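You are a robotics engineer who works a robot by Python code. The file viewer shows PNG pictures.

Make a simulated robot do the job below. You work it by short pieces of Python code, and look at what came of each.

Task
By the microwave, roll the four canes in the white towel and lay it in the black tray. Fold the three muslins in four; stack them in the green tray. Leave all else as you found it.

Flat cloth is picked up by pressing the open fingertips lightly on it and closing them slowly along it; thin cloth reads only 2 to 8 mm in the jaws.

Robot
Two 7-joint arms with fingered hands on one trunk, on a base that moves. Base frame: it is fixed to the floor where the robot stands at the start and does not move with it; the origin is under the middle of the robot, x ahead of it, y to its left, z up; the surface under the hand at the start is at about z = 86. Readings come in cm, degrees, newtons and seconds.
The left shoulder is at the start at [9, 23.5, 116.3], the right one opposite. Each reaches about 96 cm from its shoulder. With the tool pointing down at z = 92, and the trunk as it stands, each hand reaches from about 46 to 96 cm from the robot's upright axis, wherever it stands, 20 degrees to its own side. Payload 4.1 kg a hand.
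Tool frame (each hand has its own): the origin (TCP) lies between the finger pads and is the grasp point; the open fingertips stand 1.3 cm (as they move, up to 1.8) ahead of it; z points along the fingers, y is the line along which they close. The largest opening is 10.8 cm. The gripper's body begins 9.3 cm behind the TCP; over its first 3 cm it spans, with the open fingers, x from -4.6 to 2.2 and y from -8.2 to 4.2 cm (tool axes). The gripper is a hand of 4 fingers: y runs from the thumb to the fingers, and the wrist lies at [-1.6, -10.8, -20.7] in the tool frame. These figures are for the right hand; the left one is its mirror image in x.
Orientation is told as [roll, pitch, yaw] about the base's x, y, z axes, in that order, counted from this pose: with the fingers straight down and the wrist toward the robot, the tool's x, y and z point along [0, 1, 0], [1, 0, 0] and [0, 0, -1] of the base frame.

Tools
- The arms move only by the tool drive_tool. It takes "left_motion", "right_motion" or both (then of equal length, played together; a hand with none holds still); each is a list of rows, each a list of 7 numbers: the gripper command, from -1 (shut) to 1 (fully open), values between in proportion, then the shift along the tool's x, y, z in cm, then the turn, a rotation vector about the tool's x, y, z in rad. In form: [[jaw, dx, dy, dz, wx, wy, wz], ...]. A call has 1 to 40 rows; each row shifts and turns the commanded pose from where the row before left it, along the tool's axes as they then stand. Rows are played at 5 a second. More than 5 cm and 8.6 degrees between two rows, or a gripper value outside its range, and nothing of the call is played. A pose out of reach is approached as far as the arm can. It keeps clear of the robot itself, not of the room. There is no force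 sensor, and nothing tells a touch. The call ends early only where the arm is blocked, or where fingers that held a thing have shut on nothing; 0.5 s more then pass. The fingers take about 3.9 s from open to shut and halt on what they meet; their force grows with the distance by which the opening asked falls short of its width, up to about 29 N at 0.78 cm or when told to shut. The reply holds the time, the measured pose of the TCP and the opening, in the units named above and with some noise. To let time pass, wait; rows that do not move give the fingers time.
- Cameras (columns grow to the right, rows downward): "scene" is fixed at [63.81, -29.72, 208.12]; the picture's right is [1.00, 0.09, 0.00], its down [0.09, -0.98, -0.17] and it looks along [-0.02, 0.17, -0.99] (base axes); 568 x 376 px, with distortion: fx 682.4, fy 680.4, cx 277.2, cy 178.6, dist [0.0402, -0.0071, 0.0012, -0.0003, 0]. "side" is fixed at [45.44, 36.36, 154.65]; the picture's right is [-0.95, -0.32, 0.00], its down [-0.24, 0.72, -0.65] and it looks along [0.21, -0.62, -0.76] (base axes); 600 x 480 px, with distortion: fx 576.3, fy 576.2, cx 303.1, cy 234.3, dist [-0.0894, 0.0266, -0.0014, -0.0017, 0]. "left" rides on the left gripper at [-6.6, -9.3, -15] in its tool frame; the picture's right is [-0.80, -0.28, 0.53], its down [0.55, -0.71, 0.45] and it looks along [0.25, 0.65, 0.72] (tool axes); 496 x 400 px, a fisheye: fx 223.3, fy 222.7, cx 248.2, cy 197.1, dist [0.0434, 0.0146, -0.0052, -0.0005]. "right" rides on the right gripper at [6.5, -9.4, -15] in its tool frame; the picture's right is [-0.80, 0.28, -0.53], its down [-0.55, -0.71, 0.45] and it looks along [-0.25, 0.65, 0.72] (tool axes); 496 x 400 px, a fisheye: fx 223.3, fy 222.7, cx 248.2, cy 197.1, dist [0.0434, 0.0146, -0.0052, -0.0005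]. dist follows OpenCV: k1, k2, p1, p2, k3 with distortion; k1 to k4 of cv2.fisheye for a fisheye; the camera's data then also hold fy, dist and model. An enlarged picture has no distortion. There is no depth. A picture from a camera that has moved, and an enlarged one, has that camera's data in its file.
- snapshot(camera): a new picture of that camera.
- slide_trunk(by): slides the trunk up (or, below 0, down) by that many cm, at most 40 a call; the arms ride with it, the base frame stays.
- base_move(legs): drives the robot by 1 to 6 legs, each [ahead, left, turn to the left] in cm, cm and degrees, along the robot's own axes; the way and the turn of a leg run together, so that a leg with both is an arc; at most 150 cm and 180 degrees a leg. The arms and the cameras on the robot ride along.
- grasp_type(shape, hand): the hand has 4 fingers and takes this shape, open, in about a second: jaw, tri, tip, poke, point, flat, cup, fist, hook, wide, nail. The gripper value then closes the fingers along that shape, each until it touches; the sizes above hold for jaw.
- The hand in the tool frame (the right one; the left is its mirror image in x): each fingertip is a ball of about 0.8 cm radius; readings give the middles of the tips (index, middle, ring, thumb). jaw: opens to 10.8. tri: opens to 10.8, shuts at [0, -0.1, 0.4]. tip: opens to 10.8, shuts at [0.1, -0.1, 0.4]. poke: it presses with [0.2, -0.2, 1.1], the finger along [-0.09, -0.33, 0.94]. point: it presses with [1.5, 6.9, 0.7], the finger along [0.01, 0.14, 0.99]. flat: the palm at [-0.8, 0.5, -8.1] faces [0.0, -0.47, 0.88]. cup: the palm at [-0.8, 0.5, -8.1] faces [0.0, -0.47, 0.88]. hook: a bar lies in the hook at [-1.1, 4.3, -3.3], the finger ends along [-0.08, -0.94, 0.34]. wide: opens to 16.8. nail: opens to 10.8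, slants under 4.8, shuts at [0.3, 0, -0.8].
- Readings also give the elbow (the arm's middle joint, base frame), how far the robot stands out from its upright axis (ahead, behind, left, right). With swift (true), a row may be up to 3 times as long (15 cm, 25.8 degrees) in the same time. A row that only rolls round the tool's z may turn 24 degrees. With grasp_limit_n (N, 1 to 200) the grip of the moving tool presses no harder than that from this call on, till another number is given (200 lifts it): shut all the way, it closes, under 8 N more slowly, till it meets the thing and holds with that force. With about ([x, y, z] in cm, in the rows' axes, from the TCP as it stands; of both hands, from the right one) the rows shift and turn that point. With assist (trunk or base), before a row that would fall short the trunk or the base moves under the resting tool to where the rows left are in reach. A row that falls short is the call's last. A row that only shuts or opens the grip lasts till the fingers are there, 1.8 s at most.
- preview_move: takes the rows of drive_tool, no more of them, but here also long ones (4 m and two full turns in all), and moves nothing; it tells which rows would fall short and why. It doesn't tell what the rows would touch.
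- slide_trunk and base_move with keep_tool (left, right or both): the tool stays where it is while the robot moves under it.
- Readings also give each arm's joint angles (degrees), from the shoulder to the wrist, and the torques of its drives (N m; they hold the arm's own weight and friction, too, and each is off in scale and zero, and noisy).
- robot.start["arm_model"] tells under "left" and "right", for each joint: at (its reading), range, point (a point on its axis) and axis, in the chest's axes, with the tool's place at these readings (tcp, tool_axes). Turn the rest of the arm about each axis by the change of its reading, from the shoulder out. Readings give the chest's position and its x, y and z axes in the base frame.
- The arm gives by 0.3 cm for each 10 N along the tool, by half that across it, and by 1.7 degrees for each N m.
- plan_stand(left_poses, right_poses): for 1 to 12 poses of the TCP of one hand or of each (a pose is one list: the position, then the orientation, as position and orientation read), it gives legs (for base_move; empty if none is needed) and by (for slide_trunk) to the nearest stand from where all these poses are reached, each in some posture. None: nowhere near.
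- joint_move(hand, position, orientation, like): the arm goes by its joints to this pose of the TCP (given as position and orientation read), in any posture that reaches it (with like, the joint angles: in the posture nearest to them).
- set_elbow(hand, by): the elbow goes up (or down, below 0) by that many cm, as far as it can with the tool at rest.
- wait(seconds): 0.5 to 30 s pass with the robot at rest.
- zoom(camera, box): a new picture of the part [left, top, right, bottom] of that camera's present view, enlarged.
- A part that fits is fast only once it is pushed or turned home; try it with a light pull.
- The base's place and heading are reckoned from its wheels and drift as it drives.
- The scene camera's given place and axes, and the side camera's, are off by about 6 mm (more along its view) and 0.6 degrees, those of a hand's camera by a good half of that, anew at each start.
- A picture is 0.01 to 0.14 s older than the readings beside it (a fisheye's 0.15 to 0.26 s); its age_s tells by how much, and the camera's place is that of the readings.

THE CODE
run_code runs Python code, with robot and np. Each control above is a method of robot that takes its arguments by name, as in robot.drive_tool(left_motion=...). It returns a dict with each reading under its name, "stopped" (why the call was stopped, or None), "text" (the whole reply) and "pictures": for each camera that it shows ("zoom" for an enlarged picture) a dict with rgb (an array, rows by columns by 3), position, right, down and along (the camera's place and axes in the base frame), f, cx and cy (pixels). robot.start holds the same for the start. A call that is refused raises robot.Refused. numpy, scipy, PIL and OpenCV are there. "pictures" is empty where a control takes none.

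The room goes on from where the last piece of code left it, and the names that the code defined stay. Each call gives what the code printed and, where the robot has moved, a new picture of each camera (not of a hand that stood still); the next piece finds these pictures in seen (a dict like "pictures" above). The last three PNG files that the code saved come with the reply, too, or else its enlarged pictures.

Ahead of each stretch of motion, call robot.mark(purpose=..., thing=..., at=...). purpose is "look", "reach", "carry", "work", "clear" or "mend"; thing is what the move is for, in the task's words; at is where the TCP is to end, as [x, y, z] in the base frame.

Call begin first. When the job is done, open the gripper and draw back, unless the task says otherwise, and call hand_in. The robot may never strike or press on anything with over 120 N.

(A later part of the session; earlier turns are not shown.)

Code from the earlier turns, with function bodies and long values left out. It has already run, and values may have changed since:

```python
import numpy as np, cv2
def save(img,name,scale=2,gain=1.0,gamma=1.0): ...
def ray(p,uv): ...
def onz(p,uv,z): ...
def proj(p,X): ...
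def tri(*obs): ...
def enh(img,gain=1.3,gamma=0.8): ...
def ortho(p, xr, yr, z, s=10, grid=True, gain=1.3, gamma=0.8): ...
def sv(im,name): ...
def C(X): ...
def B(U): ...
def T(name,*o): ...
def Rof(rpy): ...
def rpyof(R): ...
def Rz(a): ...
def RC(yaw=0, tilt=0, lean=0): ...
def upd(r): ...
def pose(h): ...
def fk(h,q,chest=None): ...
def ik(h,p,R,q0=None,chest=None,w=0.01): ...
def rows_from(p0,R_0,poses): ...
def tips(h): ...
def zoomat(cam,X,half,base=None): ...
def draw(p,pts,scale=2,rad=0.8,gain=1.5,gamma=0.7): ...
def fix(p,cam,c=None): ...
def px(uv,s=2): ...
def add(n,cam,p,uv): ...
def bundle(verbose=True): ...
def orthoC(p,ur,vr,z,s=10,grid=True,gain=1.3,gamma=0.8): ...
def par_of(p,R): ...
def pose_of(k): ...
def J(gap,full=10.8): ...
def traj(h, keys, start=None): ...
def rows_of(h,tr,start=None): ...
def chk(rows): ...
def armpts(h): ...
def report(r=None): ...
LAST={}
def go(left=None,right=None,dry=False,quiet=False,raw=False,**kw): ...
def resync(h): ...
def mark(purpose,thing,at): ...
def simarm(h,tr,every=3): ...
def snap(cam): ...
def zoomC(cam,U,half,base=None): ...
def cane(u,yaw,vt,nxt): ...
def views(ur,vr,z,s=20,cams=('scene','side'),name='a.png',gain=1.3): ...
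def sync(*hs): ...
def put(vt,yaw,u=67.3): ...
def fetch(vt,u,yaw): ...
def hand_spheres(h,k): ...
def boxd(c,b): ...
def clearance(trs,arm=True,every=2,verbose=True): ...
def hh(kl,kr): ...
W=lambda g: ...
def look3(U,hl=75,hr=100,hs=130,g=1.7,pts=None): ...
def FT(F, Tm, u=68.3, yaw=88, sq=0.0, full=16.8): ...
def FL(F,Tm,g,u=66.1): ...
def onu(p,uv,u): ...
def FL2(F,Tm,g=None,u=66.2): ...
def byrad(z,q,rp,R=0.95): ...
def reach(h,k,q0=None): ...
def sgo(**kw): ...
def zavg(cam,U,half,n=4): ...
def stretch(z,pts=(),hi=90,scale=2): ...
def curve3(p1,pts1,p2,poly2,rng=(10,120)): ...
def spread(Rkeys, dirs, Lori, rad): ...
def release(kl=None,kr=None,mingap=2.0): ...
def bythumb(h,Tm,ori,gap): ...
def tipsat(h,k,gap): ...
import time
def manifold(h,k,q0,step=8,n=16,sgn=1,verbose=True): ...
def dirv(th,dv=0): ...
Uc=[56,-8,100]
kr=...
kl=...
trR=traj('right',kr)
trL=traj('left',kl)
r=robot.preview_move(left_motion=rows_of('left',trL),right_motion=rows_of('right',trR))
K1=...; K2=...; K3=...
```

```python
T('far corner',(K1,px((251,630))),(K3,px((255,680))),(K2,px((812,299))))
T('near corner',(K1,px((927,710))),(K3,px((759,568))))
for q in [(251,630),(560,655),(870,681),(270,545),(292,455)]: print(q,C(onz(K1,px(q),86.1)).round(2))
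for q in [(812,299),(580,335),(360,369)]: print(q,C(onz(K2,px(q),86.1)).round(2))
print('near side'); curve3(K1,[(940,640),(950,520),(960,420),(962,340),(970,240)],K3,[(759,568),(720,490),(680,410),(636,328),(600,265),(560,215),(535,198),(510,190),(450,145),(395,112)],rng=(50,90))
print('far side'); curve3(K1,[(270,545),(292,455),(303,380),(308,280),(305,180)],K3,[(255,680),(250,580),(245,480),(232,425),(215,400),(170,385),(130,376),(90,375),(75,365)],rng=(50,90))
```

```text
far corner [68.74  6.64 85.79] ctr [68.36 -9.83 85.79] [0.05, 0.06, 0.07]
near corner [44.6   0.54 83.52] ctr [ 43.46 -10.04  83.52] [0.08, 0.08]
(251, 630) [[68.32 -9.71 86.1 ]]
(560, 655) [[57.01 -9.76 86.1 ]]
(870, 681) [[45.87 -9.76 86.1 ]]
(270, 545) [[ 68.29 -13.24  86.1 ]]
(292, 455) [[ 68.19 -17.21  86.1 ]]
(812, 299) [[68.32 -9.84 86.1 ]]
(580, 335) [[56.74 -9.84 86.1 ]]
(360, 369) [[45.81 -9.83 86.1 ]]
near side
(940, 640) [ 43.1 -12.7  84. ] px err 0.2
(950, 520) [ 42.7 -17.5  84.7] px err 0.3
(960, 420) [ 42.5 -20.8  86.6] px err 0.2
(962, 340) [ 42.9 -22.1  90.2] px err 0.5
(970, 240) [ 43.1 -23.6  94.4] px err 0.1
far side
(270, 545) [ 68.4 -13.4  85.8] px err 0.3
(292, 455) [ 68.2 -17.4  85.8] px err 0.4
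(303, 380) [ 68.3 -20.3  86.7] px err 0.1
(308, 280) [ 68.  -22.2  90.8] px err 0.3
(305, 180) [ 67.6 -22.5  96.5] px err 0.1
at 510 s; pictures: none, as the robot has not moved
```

```python
kr=[(4,[66.0,-20.8,98.3,90,-7,-21,-1]),(4,[66.1,-16.8,95,90,-13,-20,-1]),(4,[66.2,-13.6,91.5,90,-18,-18,-1]),(5,[66.2,-11.8,88.6,90,-22,-16,-1])]
kl=[(4,[44.2,-20.6,97.3,-90,13,15,-1]),(4,[44.3,-16.9,94.4,-90,19,15,-1]),(4,[44.4,-13.9,91.1,-90,24,15,-1]),(5,[44.4,-12.2,88.3,-90,28,15,-1])]
trR=traj('right',kr); trL=traj('left',kl); print(chk(rows_of('right',trR)),chk(rows_of('left',trL)))
clearance({'left':trL,'right':trR}); simarm('left',trL,5); simarm('right',trR,8)
print(tipsat('right',trR[-1],0).round(1),tipsat('left',trL[-1],0).round(1))
r=robot.preview_move(left_motion=rows_of('left',trL),right_motion=rows_of('right',trR)); print(r['text'])
```

```text
(np.float64(1.42), np.float64(1.67)) (np.float64(1.28), np.float64(1.6))
close: {} hands (9.2, 6, (np.int64(0), np.int64(10)))
0 [ 44. -23.  98. -90.   9.  15.] e 0.0 wrist [ 40.  -9. 117.] elbow [37. 17. 94.] [ 52.  16. -38. 119.  45. -87.   1.]
5 [ 44. -19.  96. -90.  16.  15.] e 0.0 wrist [ 40.  -3. 113.] elbow [33. 22. 90.] [ 42.  20. -35. 125.  44. -80.  -3.]
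10 [ 44. -14.  92. -90.  23.  15.] e 0.0 wrist [ 41.   3. 106.] elbow [28. 28. 86.] [ 30.  24. -32. 129.  45. -70. -11.]
15 [ 44. -12.  88. -90.  28.  15.] e 0.0 wrist [ 41.   7. 102.] elbow [24. 31. 84.] [ 23.  26. -30. 129.  48. -61. -18.]
16 [ 44. -12.  88. -90.  28.  15.] e 0.0 wrist [ 41.   7. 101.] elbow [24. 31. 84.] [ 22.  26. -30. 129.  48. -61. -19.]
0 [ 66. -23. 100.  90.  -3. -22.] e 0.0 wrist [ 60. -33. 120.] elbow [ 28. -43. 113.] [ 76.  33. -48.  71.  94. -72. -64.]
8 [ 66. -16.  94.  90. -14. -20.] e 0.0 wrist [ 61. -21. 116.] elbow [ 30. -37. 112.] [ 79.  24. -58.  69.  83. -72. -56.]
16 [ 66. -12.  89.  90. -22. -16.] e 0.0 wrist [ 62. -14. 112.] elbow [ 32. -31. 111.] [ 81.  14. -64.  59.  79. -72. -54.]
[[ 65.4 -11.3  87.7]
 [ 67.3 -11.2  88.2]
 [ 68.9 -10.8  89. ]
 [ 66.2 -12.7  88.6]] [[ 43.6 -13.2  88.1]
 [ 45.5 -12.9  88.5]
 [ 47.1 -12.5  89.3]
 [ 44.4 -11.6  87.6]]
every row is in reach
left fingertips at the last pose, as now bent (base frame): [[45.3, -2.2, 87.7], [47.3, -1.4, 88.2], [48.5, -0.5, 88.8], [45.9, -1.3, 87.7]]
right fingertips at the last pose, as now bent (base frame): [[66.2, 4.2, 87.5], [68.1, 4.3, 88.4], [69.7, 4.9, 89.3], [67.0, 4.0, 88.2]]
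at 510 s; pictures: scene, side
```

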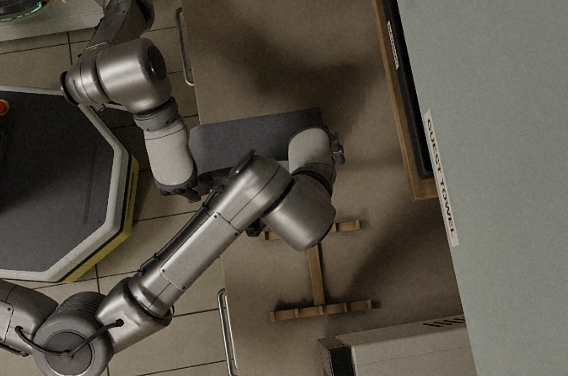

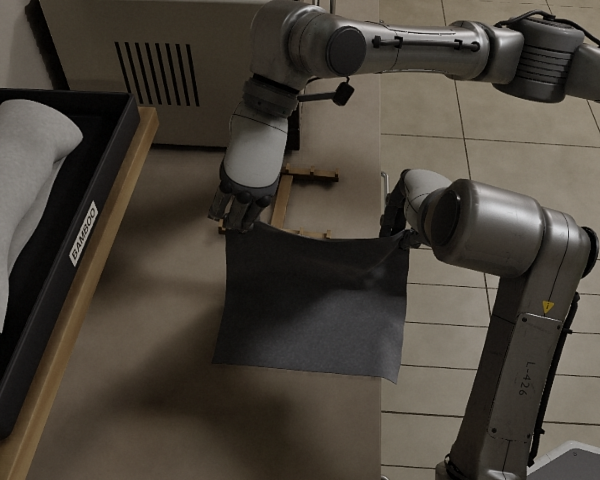

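```python
mark('work','grey muslin',kr[-1][1])
sgo(left=kl,right=kr,grasp_limit_n=200)
print([l for l in LAST['r']['text'].split('\n') if 'reach' in l])
time.sleep(1.5)
for i in range(2): snap('side')
K1=zavg('side',[56,-15,87],120,n=2); K3=zavg('left',[52,-13,87],130,n=1); K2=zavg('right',[58,-15,87],150,n=1)
sv(stretch(K1,hi=140),'b1.png'); sv(stretch(K3,hi=170),'b3.png'); sv(stretch(K2,hi=190),'b2.png')
```

```text
t 515.0 wall 29.6 stopped None
left [ 44.4 -12.2  88.2 -89.7  27.8  14.8] err [ 0.   -0.01 -0.09  0.3  -0.2  -0.2 ] gap 0.0 elbow [24. 31. 84.] q [22.2, 26.1, -30.2, 129.4, 47.2, -60.6, -17.6]
right [ 66.2 -12.   88.6  89.9 -22.3 -16.4] err [-0.03 -0.16  0.02 -0.1  -0.3  -0.4 ] gap 0.0 elbow [ 32. -31. 111.] q [80.9, 15.1, -64.5, 61.2, 79.0, -72.3, -52.4]
[]
at 515 s; pictures: scene, right, left, side, b1.png, b3.png, b2.png
```

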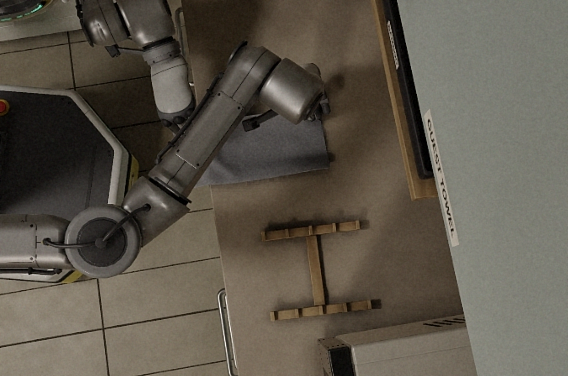

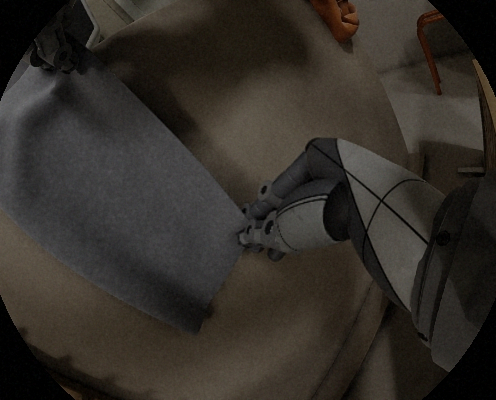

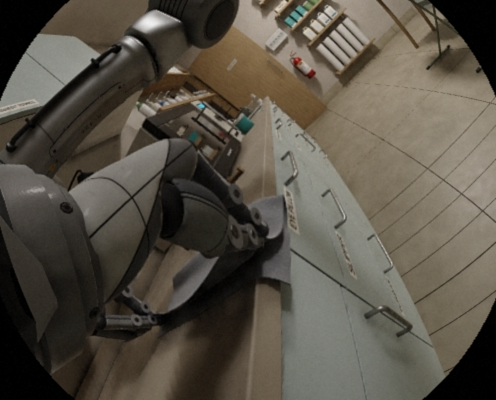

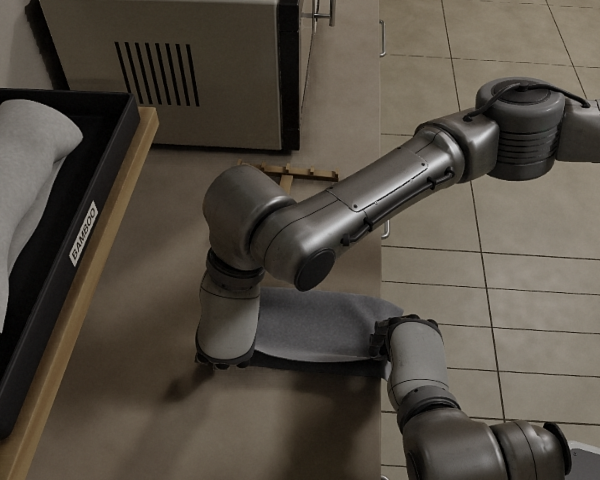

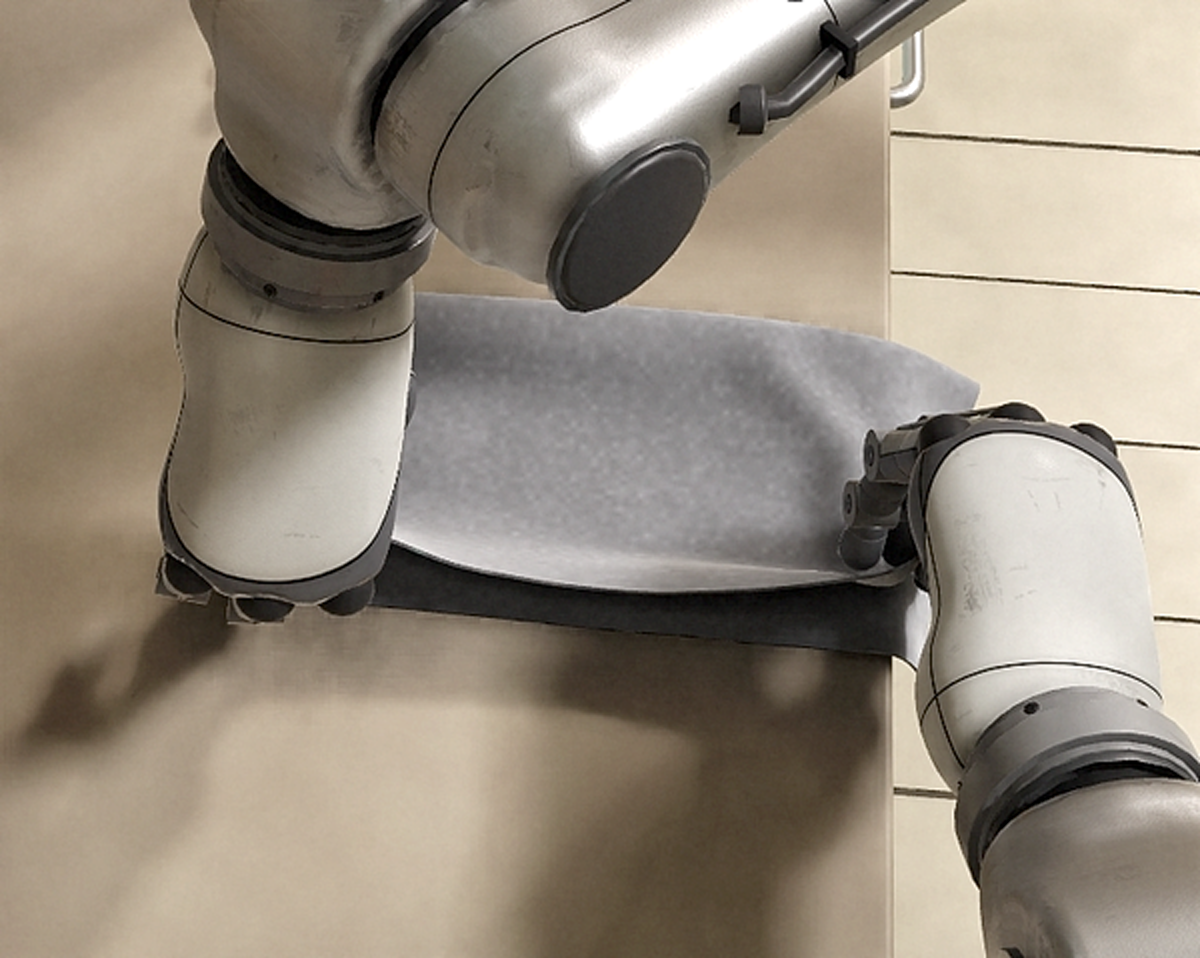

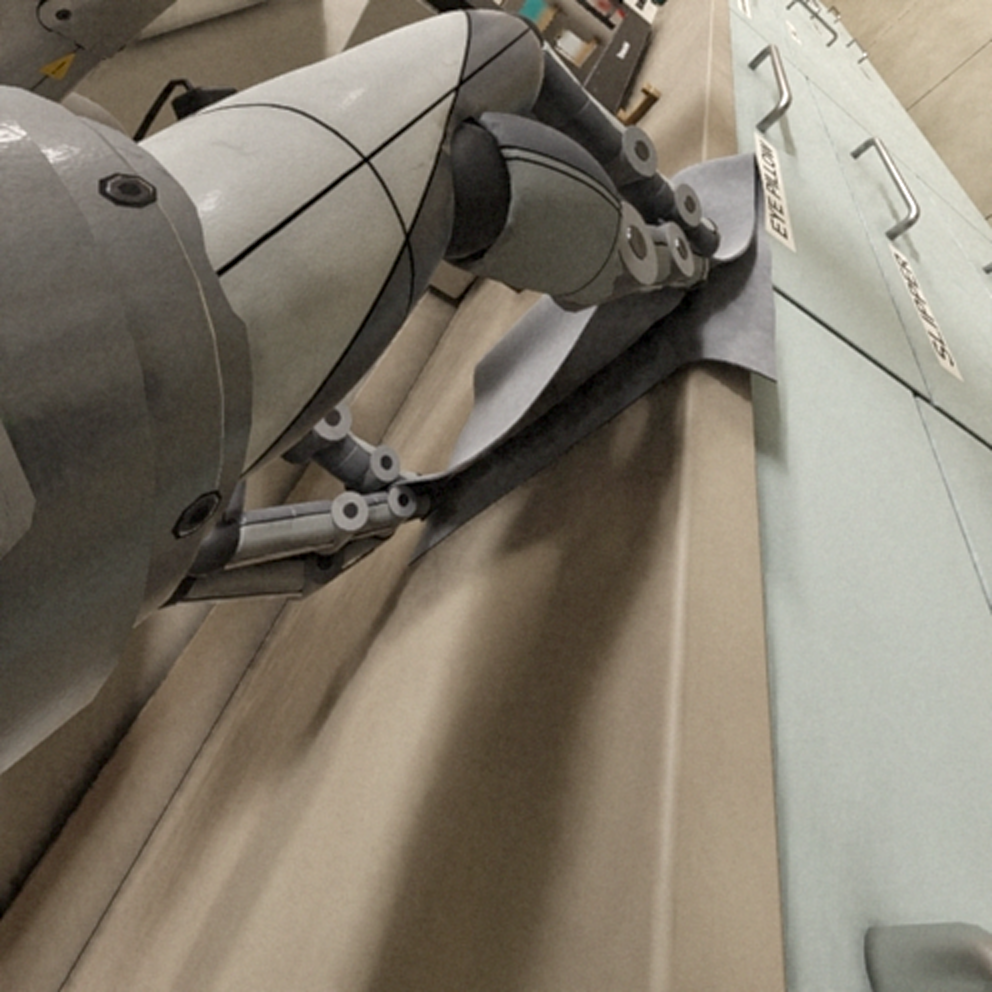

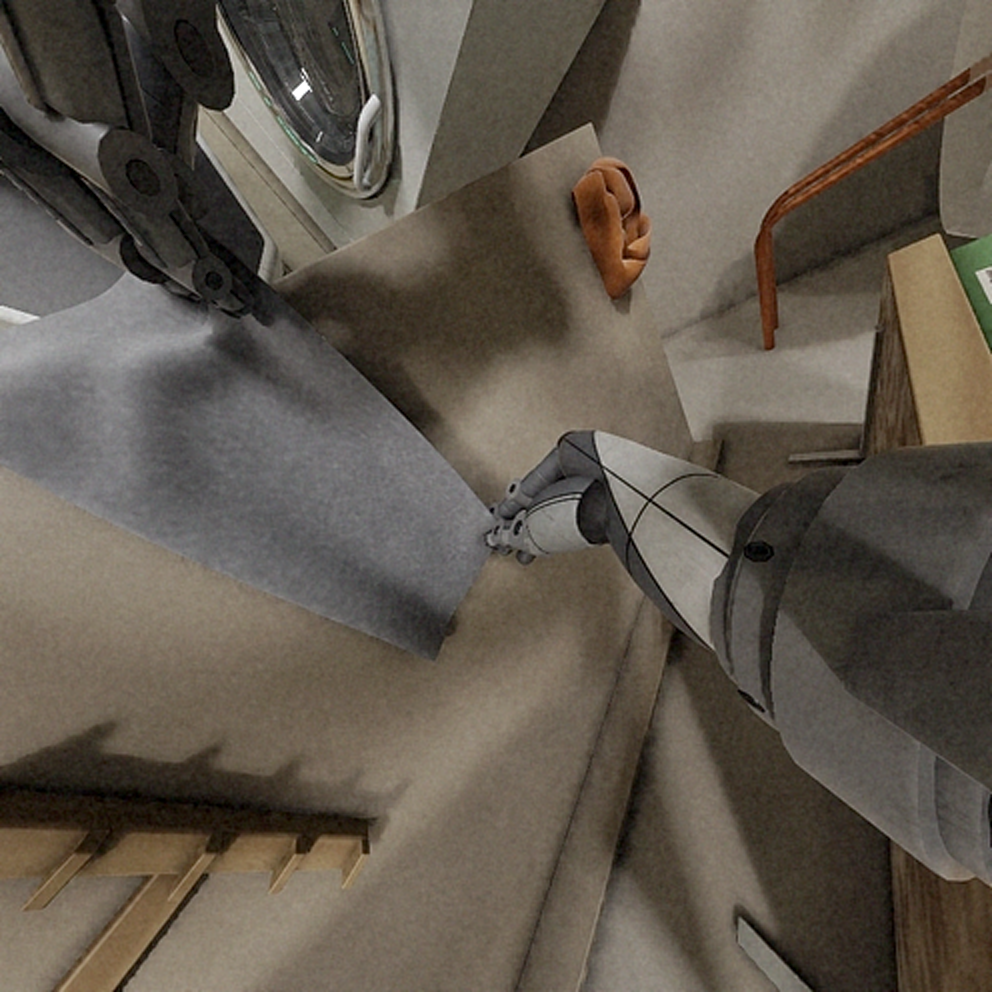

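```python
mark('clear','grey muslin',[66.2,-7,91.5])
ok=release(kl=[(1,[44.4,-12.0,88.5,-90,28,15,J(2.6)])],kr=[(1,[66.2,-11.6,88.9,90,-22,-16,J(2.6)])])
if ok:
    sgo(left=[(3,[44.2,-9.6,89.3,-90,28,15,J(3)]),(3,[43.5,-7.5,91.5,-84,29,13,J(3.2)])],right=[(3,[66.2,-9.2,89.6,90,-22,-16,J(3)]),(3,[66,-7.5,92.5,90,-19,-15,J(3.2)])])
    print([l for l in LAST['r']['text'].split('\n') if 'reach' in l])
time.sleep(1.5)
for i in range(2): snap('side')
K1=zavg('side',[56,-15,87],120,n=2); K3=zavg('left',[52,-13,87],130,n=1); K2=zavg('right',[58,-15,87],150,n=1)
sv(stretch(K1,hi=140),'b1.png'); sv(stretch(K3,hi=170),'b3.png'); sv(stretch(K2,hi=190),'b2.png')
```

```text
{'left': 1.8, 'right': 1.82}
at 516 s; pictures: scene, right, left, side, b1.png, b3.png, b2.png
```

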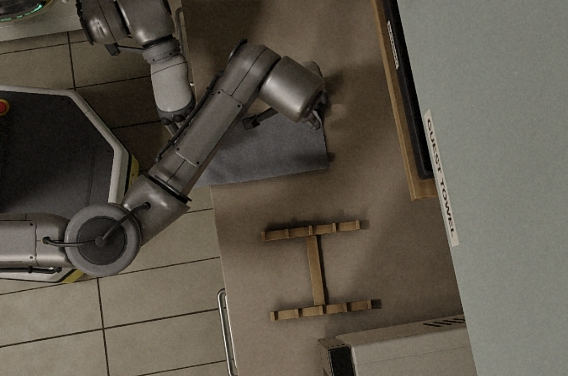

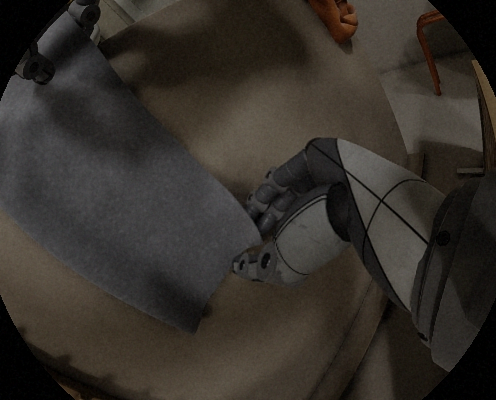

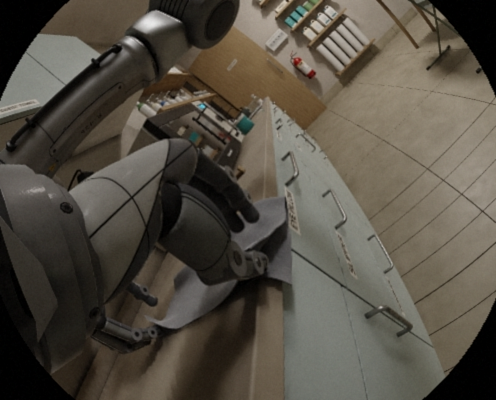

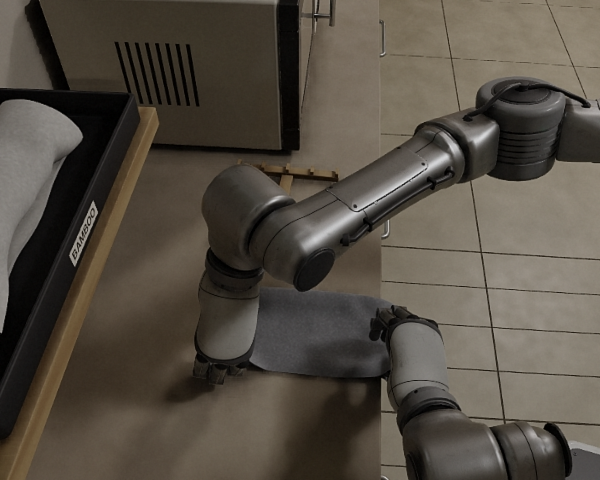

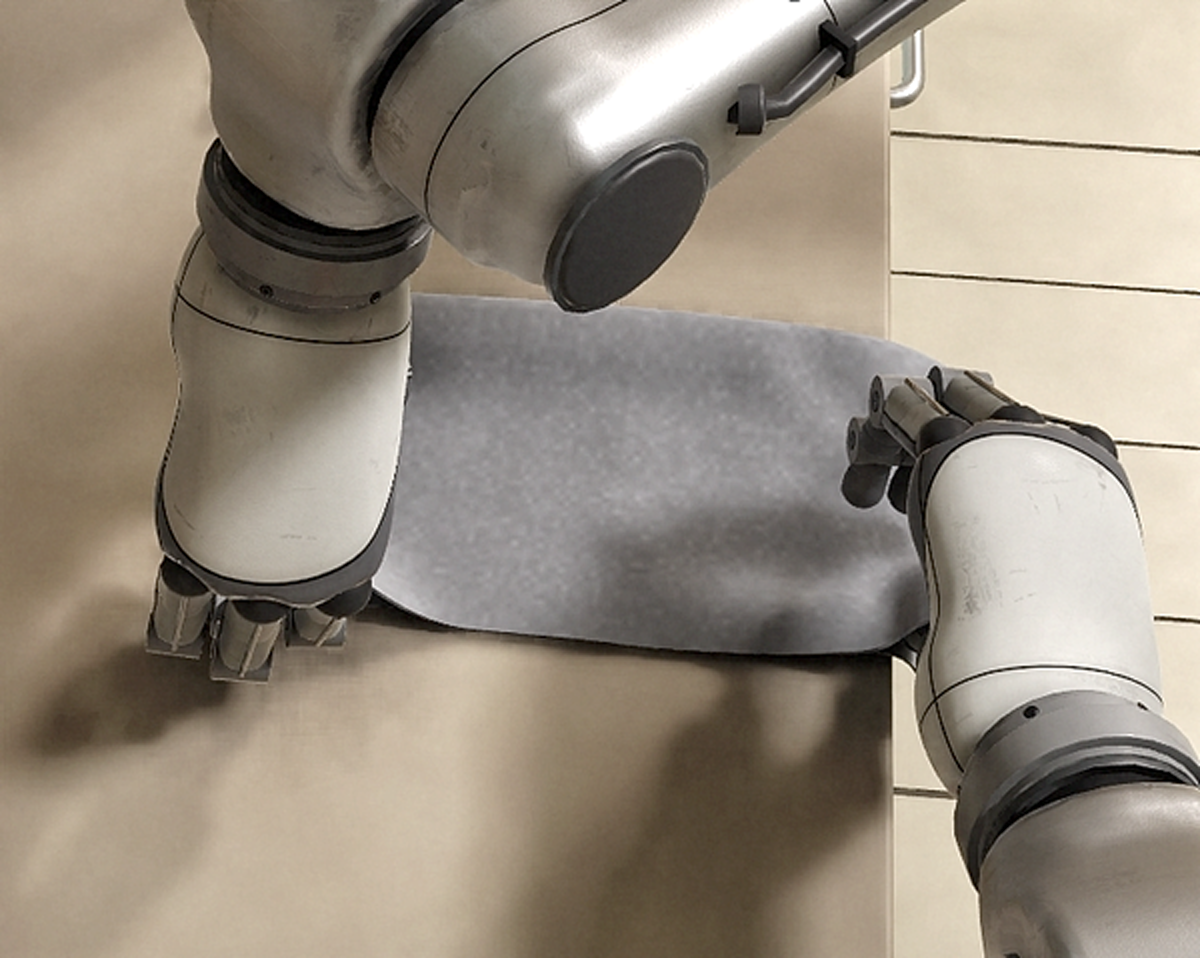

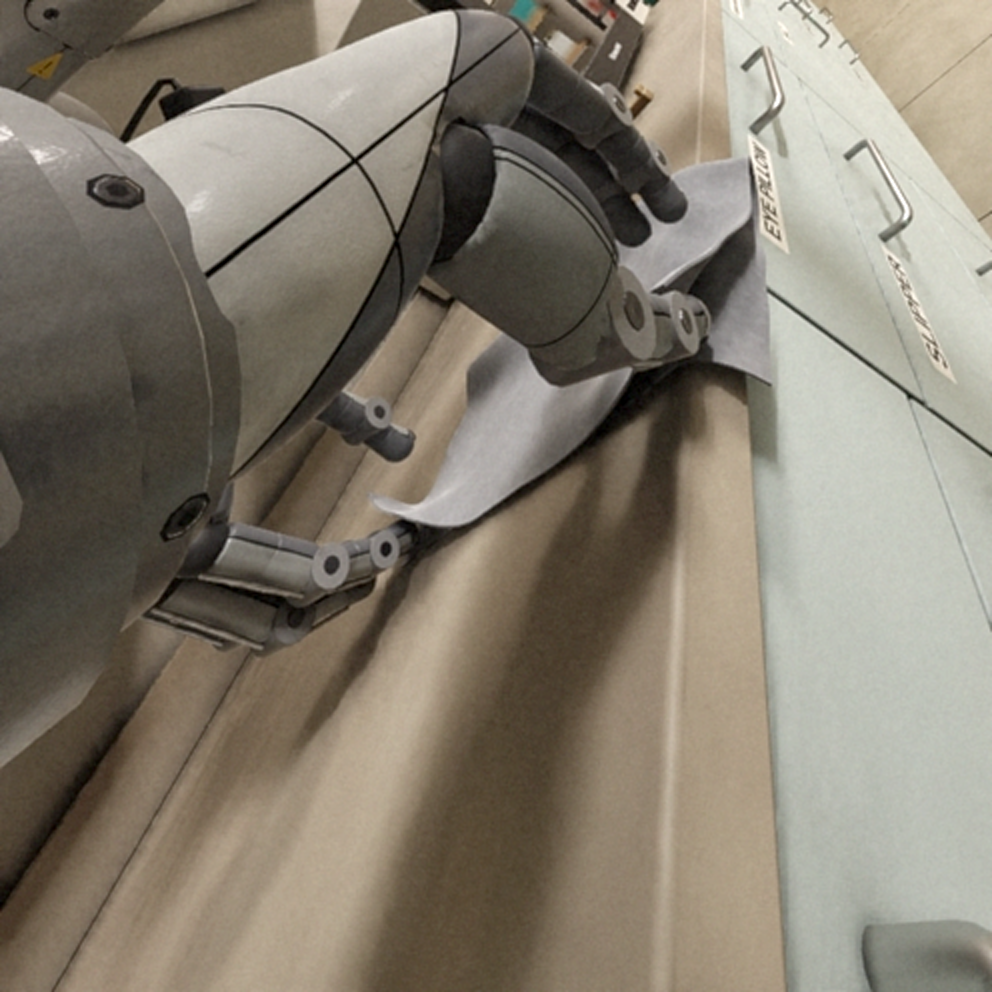

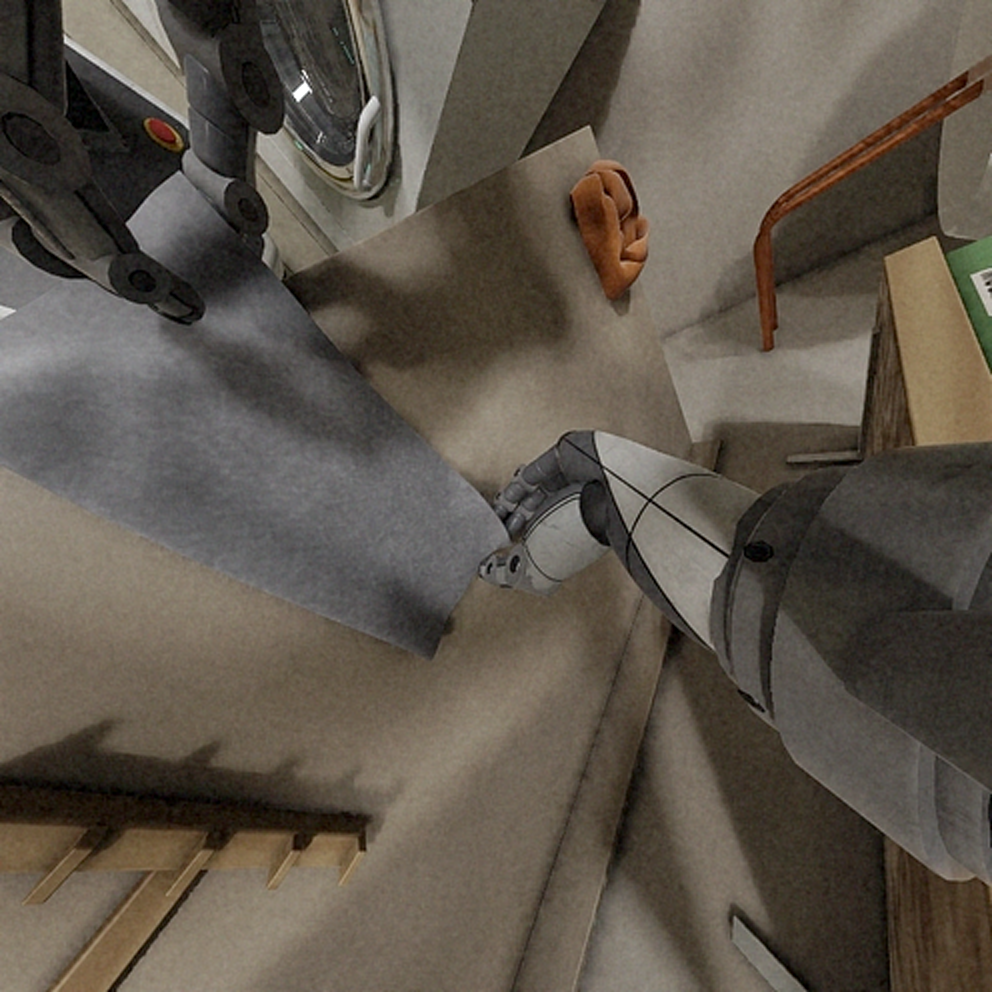

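```python
sgo(left=[(3,[44.2,-9.4,88.9,-90,28,15,J(2.8)]),(3,[43.3,-7.0,91.0,-84,29,13,J(3.2)])],right=[(3,[66.2,-9.0,89.2,90,-22,-16,J(2.8)]),(3,[66,-7.0,92.2,90,-19,-15,J(3.2)])])
print([l for l in LAST['r']['text'].split('\n') if 'reach' in l])
time.sleep(1.5)
for i in range(2): snap('side')
K1=zavg('side',[56,-15,87],120,n=2); K3=zavg('left',[52,-13,87],130,n=1); K2=zavg('right',[58,-15,87],150,n=1)
sv(stretch(K1,hi=140),'b1.png'); sv(stretch(K3,hi=170),'b3.png'); sv(stretch(K2,hi=190),'b2.png')
```

```text
t 518.0 wall 8.0 stopped None
left [ 43.3  -7.   91.  -83.8  28.9  13. ] err [ 0.03 -0.03 -0.05  0.2  -0.1   0.  ] gap 3.17 elbow [22. 35. 84.] q [17.9, 29.7, -24.5, 137.6, 47.0, -63.7, -11.8]
right [ 66.   -7.1  92.2  89.8 -19.4 -15.3] err [ 0.02 -0.14 -0.05 -0.2  -0.4  -0.3 ] gap 2.88 elbow [ 32. -28. 113.] q [84.5, 11.2, -61.8, 58.0, 81.1, -73.9, -50.4]
[]
at 518 s; pictures: scene, right, left, side, b1.png, b3.png, b2.png
```

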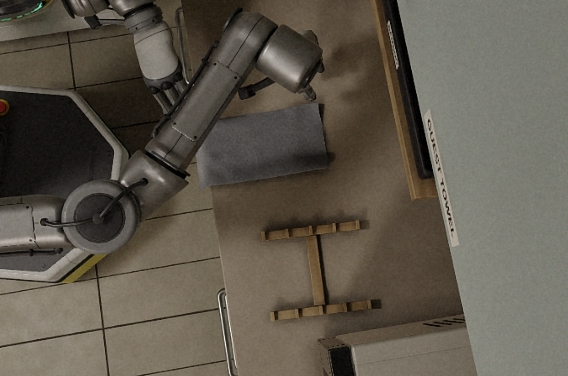

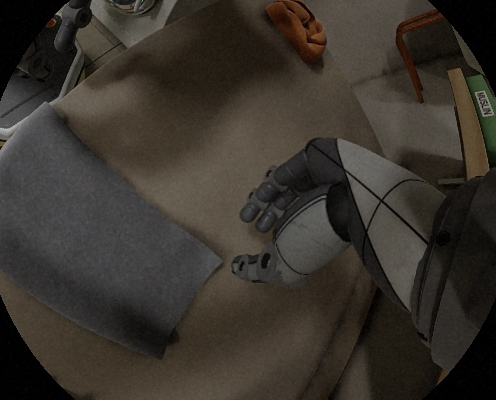

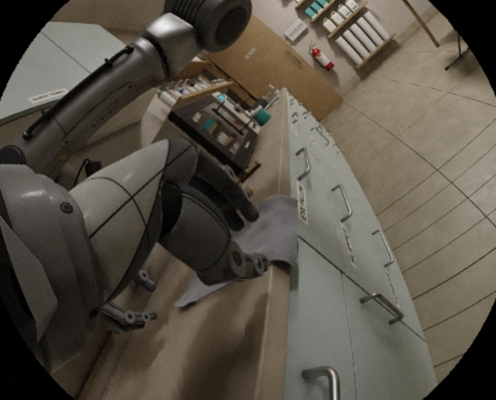

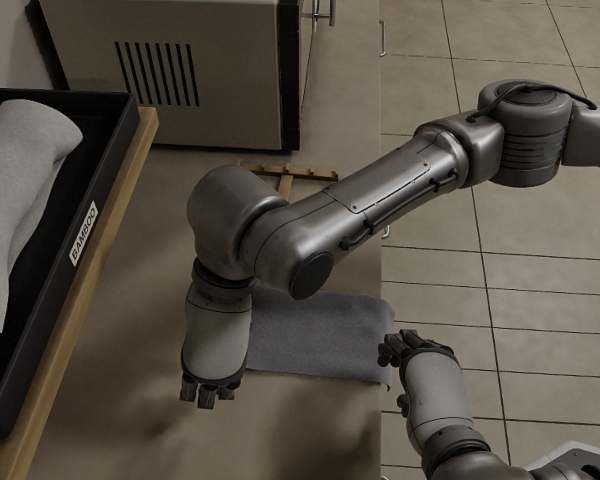

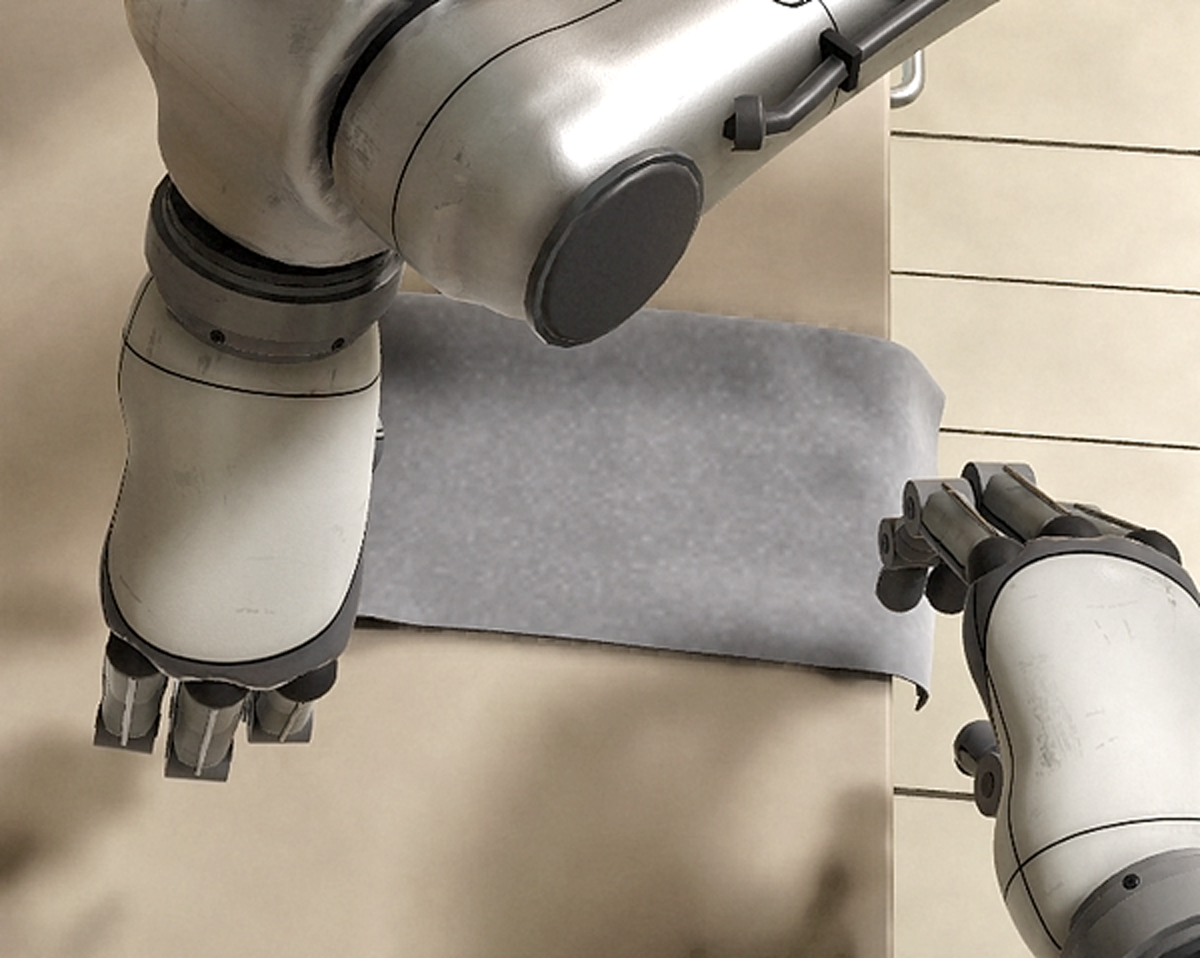

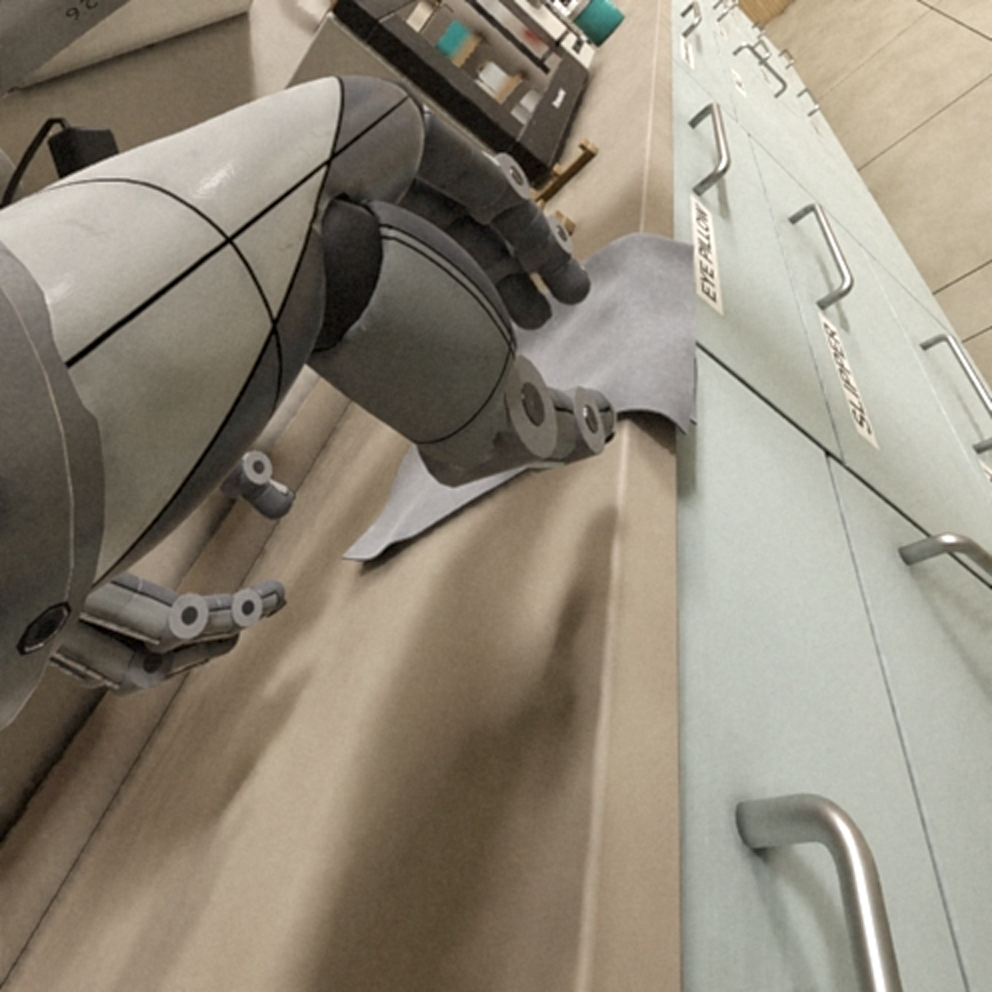

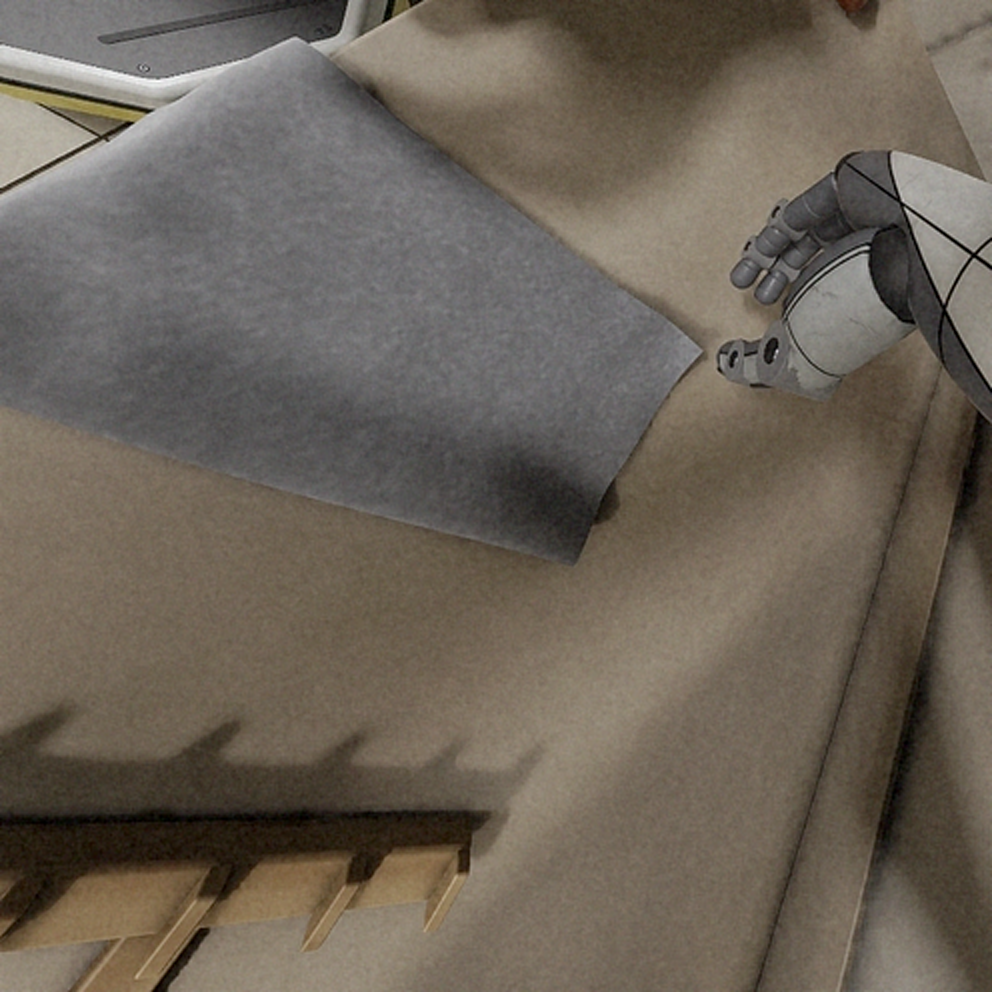

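```python
S1=zavg('scene',[56,-16,86],70,n=3)
sv(stretch(S1,hi=150),'b2.png')
K4=zavg('left',[44.5,-14,84.5],50,n=2); K5=zavg('side',[45,-15,85],55,n=2)
sv(stretch(K4,hi=190),'b3.png'); sv(stretch(K5,hi=140),'b1.png')
for q in [(420,623),(600,642),(880,672),(420,293),(700,314),(880,338)]: print(q,C(onz(K1,px(q),86.5)).round(2))
for q in [(703,350),(650,420),(600,505),(577,565)]: print(q,C(onz(K2,px(q),86.6)).round(2))
```

```text
(420, 623) [[61.49 -9.12 86.5 ]]
(600, 642) [[55.49 -8.99 86.5 ]]
(880, 672) [[46.3  -8.76 86.5 ]]
(420, 293) [[ 63.33 -22.3   86.5 ]]
(700, 314) [[ 52.98 -22.31  86.5 ]]
(880, 338) [[ 46.4  -21.86  86.5 ]]
(703, 350) [[68.14 -9.13 86.6 ]]
(650, 420) [[ 67.55 -14.24  86.6 ]]
(600, 505) [[ 67.75 -19.02  86.6 ]]
(577, 565) [[ 68.51 -21.78  86.6 ]]
at 518 s; pictures: b2.png, b3.png, b1.png
```

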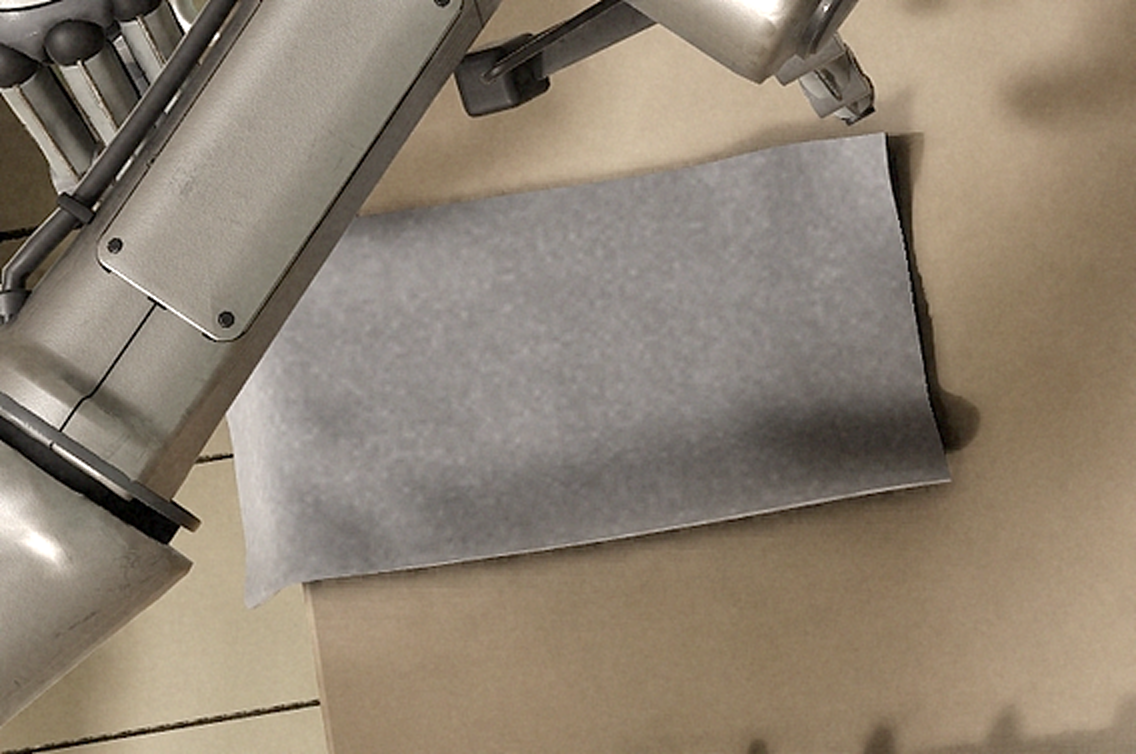

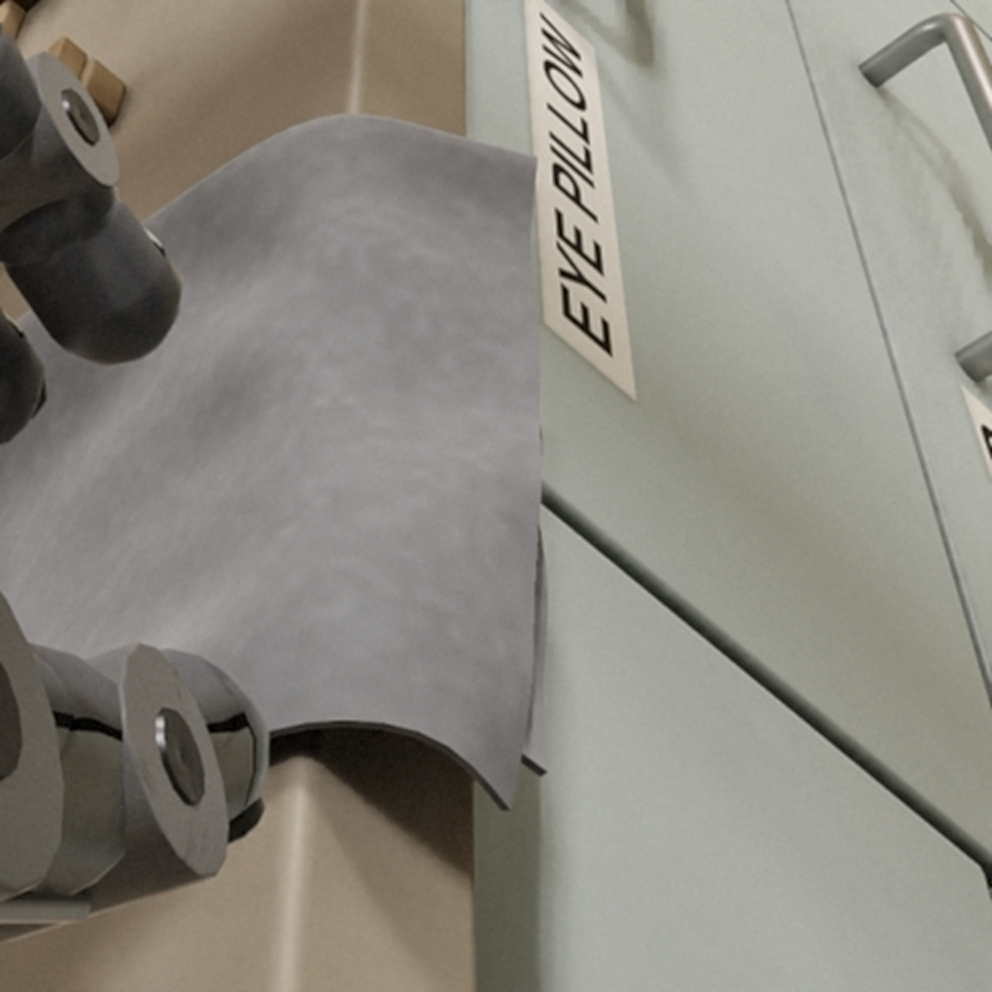

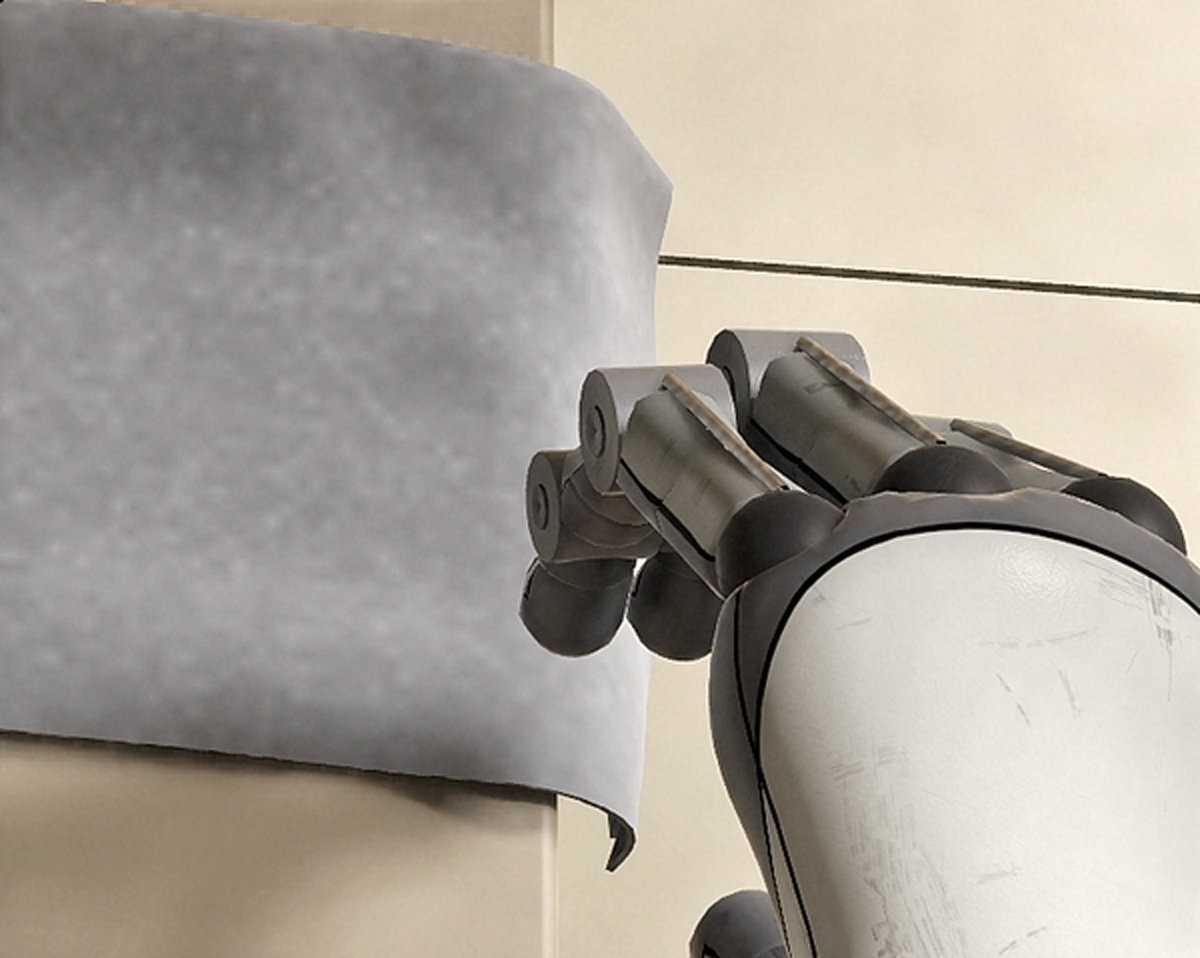

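```python
T('top corner',(K5,px((611,871))),(K4,px((508,809))))
T('spine corner',(K5,px((673,187))),(K4,px((536,156))),(S1,px((248,608))))
print('edge'); curve3(K5,[(660,260),(655,340),(645,690),(638,800)],K4,[(536,156),(539,300),(541,480),(533,650),(525,750),(508,809)],rng=(60,90))
print('edge S'); curve3(S1,[(245,560),(240,500),(232,440)],K4,[(536,156),(539,300),(541,480),(533,650),(525,750),(508,809)],rng=(110,140))
print('lower corner at v=-9.9'); 
o=C(K4['position']).ravel(); d=C(K4['position']+ray(K4,px((546,772)))[0]).ravel()-o; print(o+d*(-9.9-o[1])/d[1], 'cam',o)
for q in [(886,133),(915,300),(948,481),(310,581),(620,540),(380,213),(640,176)]: print(q,C(onz(S1,px(q),86.6)).round(2))
print(C(onz(S1,px((322,740)),85.9)).round(2),C(onz(S1,px((312,740)),85.9)).round(2))
```

```text
top corner [45.57  1.85 83.54] ctr [44.71 -9.   83.54] [0.08, 0.08]
spine corner [ 47.56 -10.64  83.66] ctr [ 43.69 -21.6   83.66] [0.15, 0.18, 0.15]
edge
(660, 260) [ 43.9 -20.1  83.5] px err 0.2
(655, 340) [ 44.  -18.6  83.4] px err 0.2
(645, 690) [ 44.2 -12.   83.5] px err 0.4
(638, 800) [ 44.3 -10.1  83.6] px err 0.3
edge S
(245, 560) [ 43.9 -19.9  83.4] px err 0.7
(240, 500) [ 44.  -17.8  83.3] px err 0.6
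(232, 440) [ 44.1 -15.6  83.4] px err 0.5
lower corner at v=-9.9
[44.57784615 -9.9        83.17107692] cam [31.77  7.09 98.07]
(886, 133) [[68.08 -9.23 86.6 ]]
(915, 300) [[ 68.07 -15.22  86.6 ]]
(948, 481) [[ 68.1 -21.6  86.6]]
(310, 581) [[ 46.29 -21.58  86.6 ]]
(620, 540) [[ 56.82 -21.85  86.6 ]]
(380, 213) [[50.47 -9.28 86.6 ]]
(640, 176) [[59.48 -9.4  86.6 ]]
[[ 45.87 -26.88  85.9 ]] [[ 45.54 -26.83  85.9 ]]
at 518 s; pictures: none, as the robot has not moved
```

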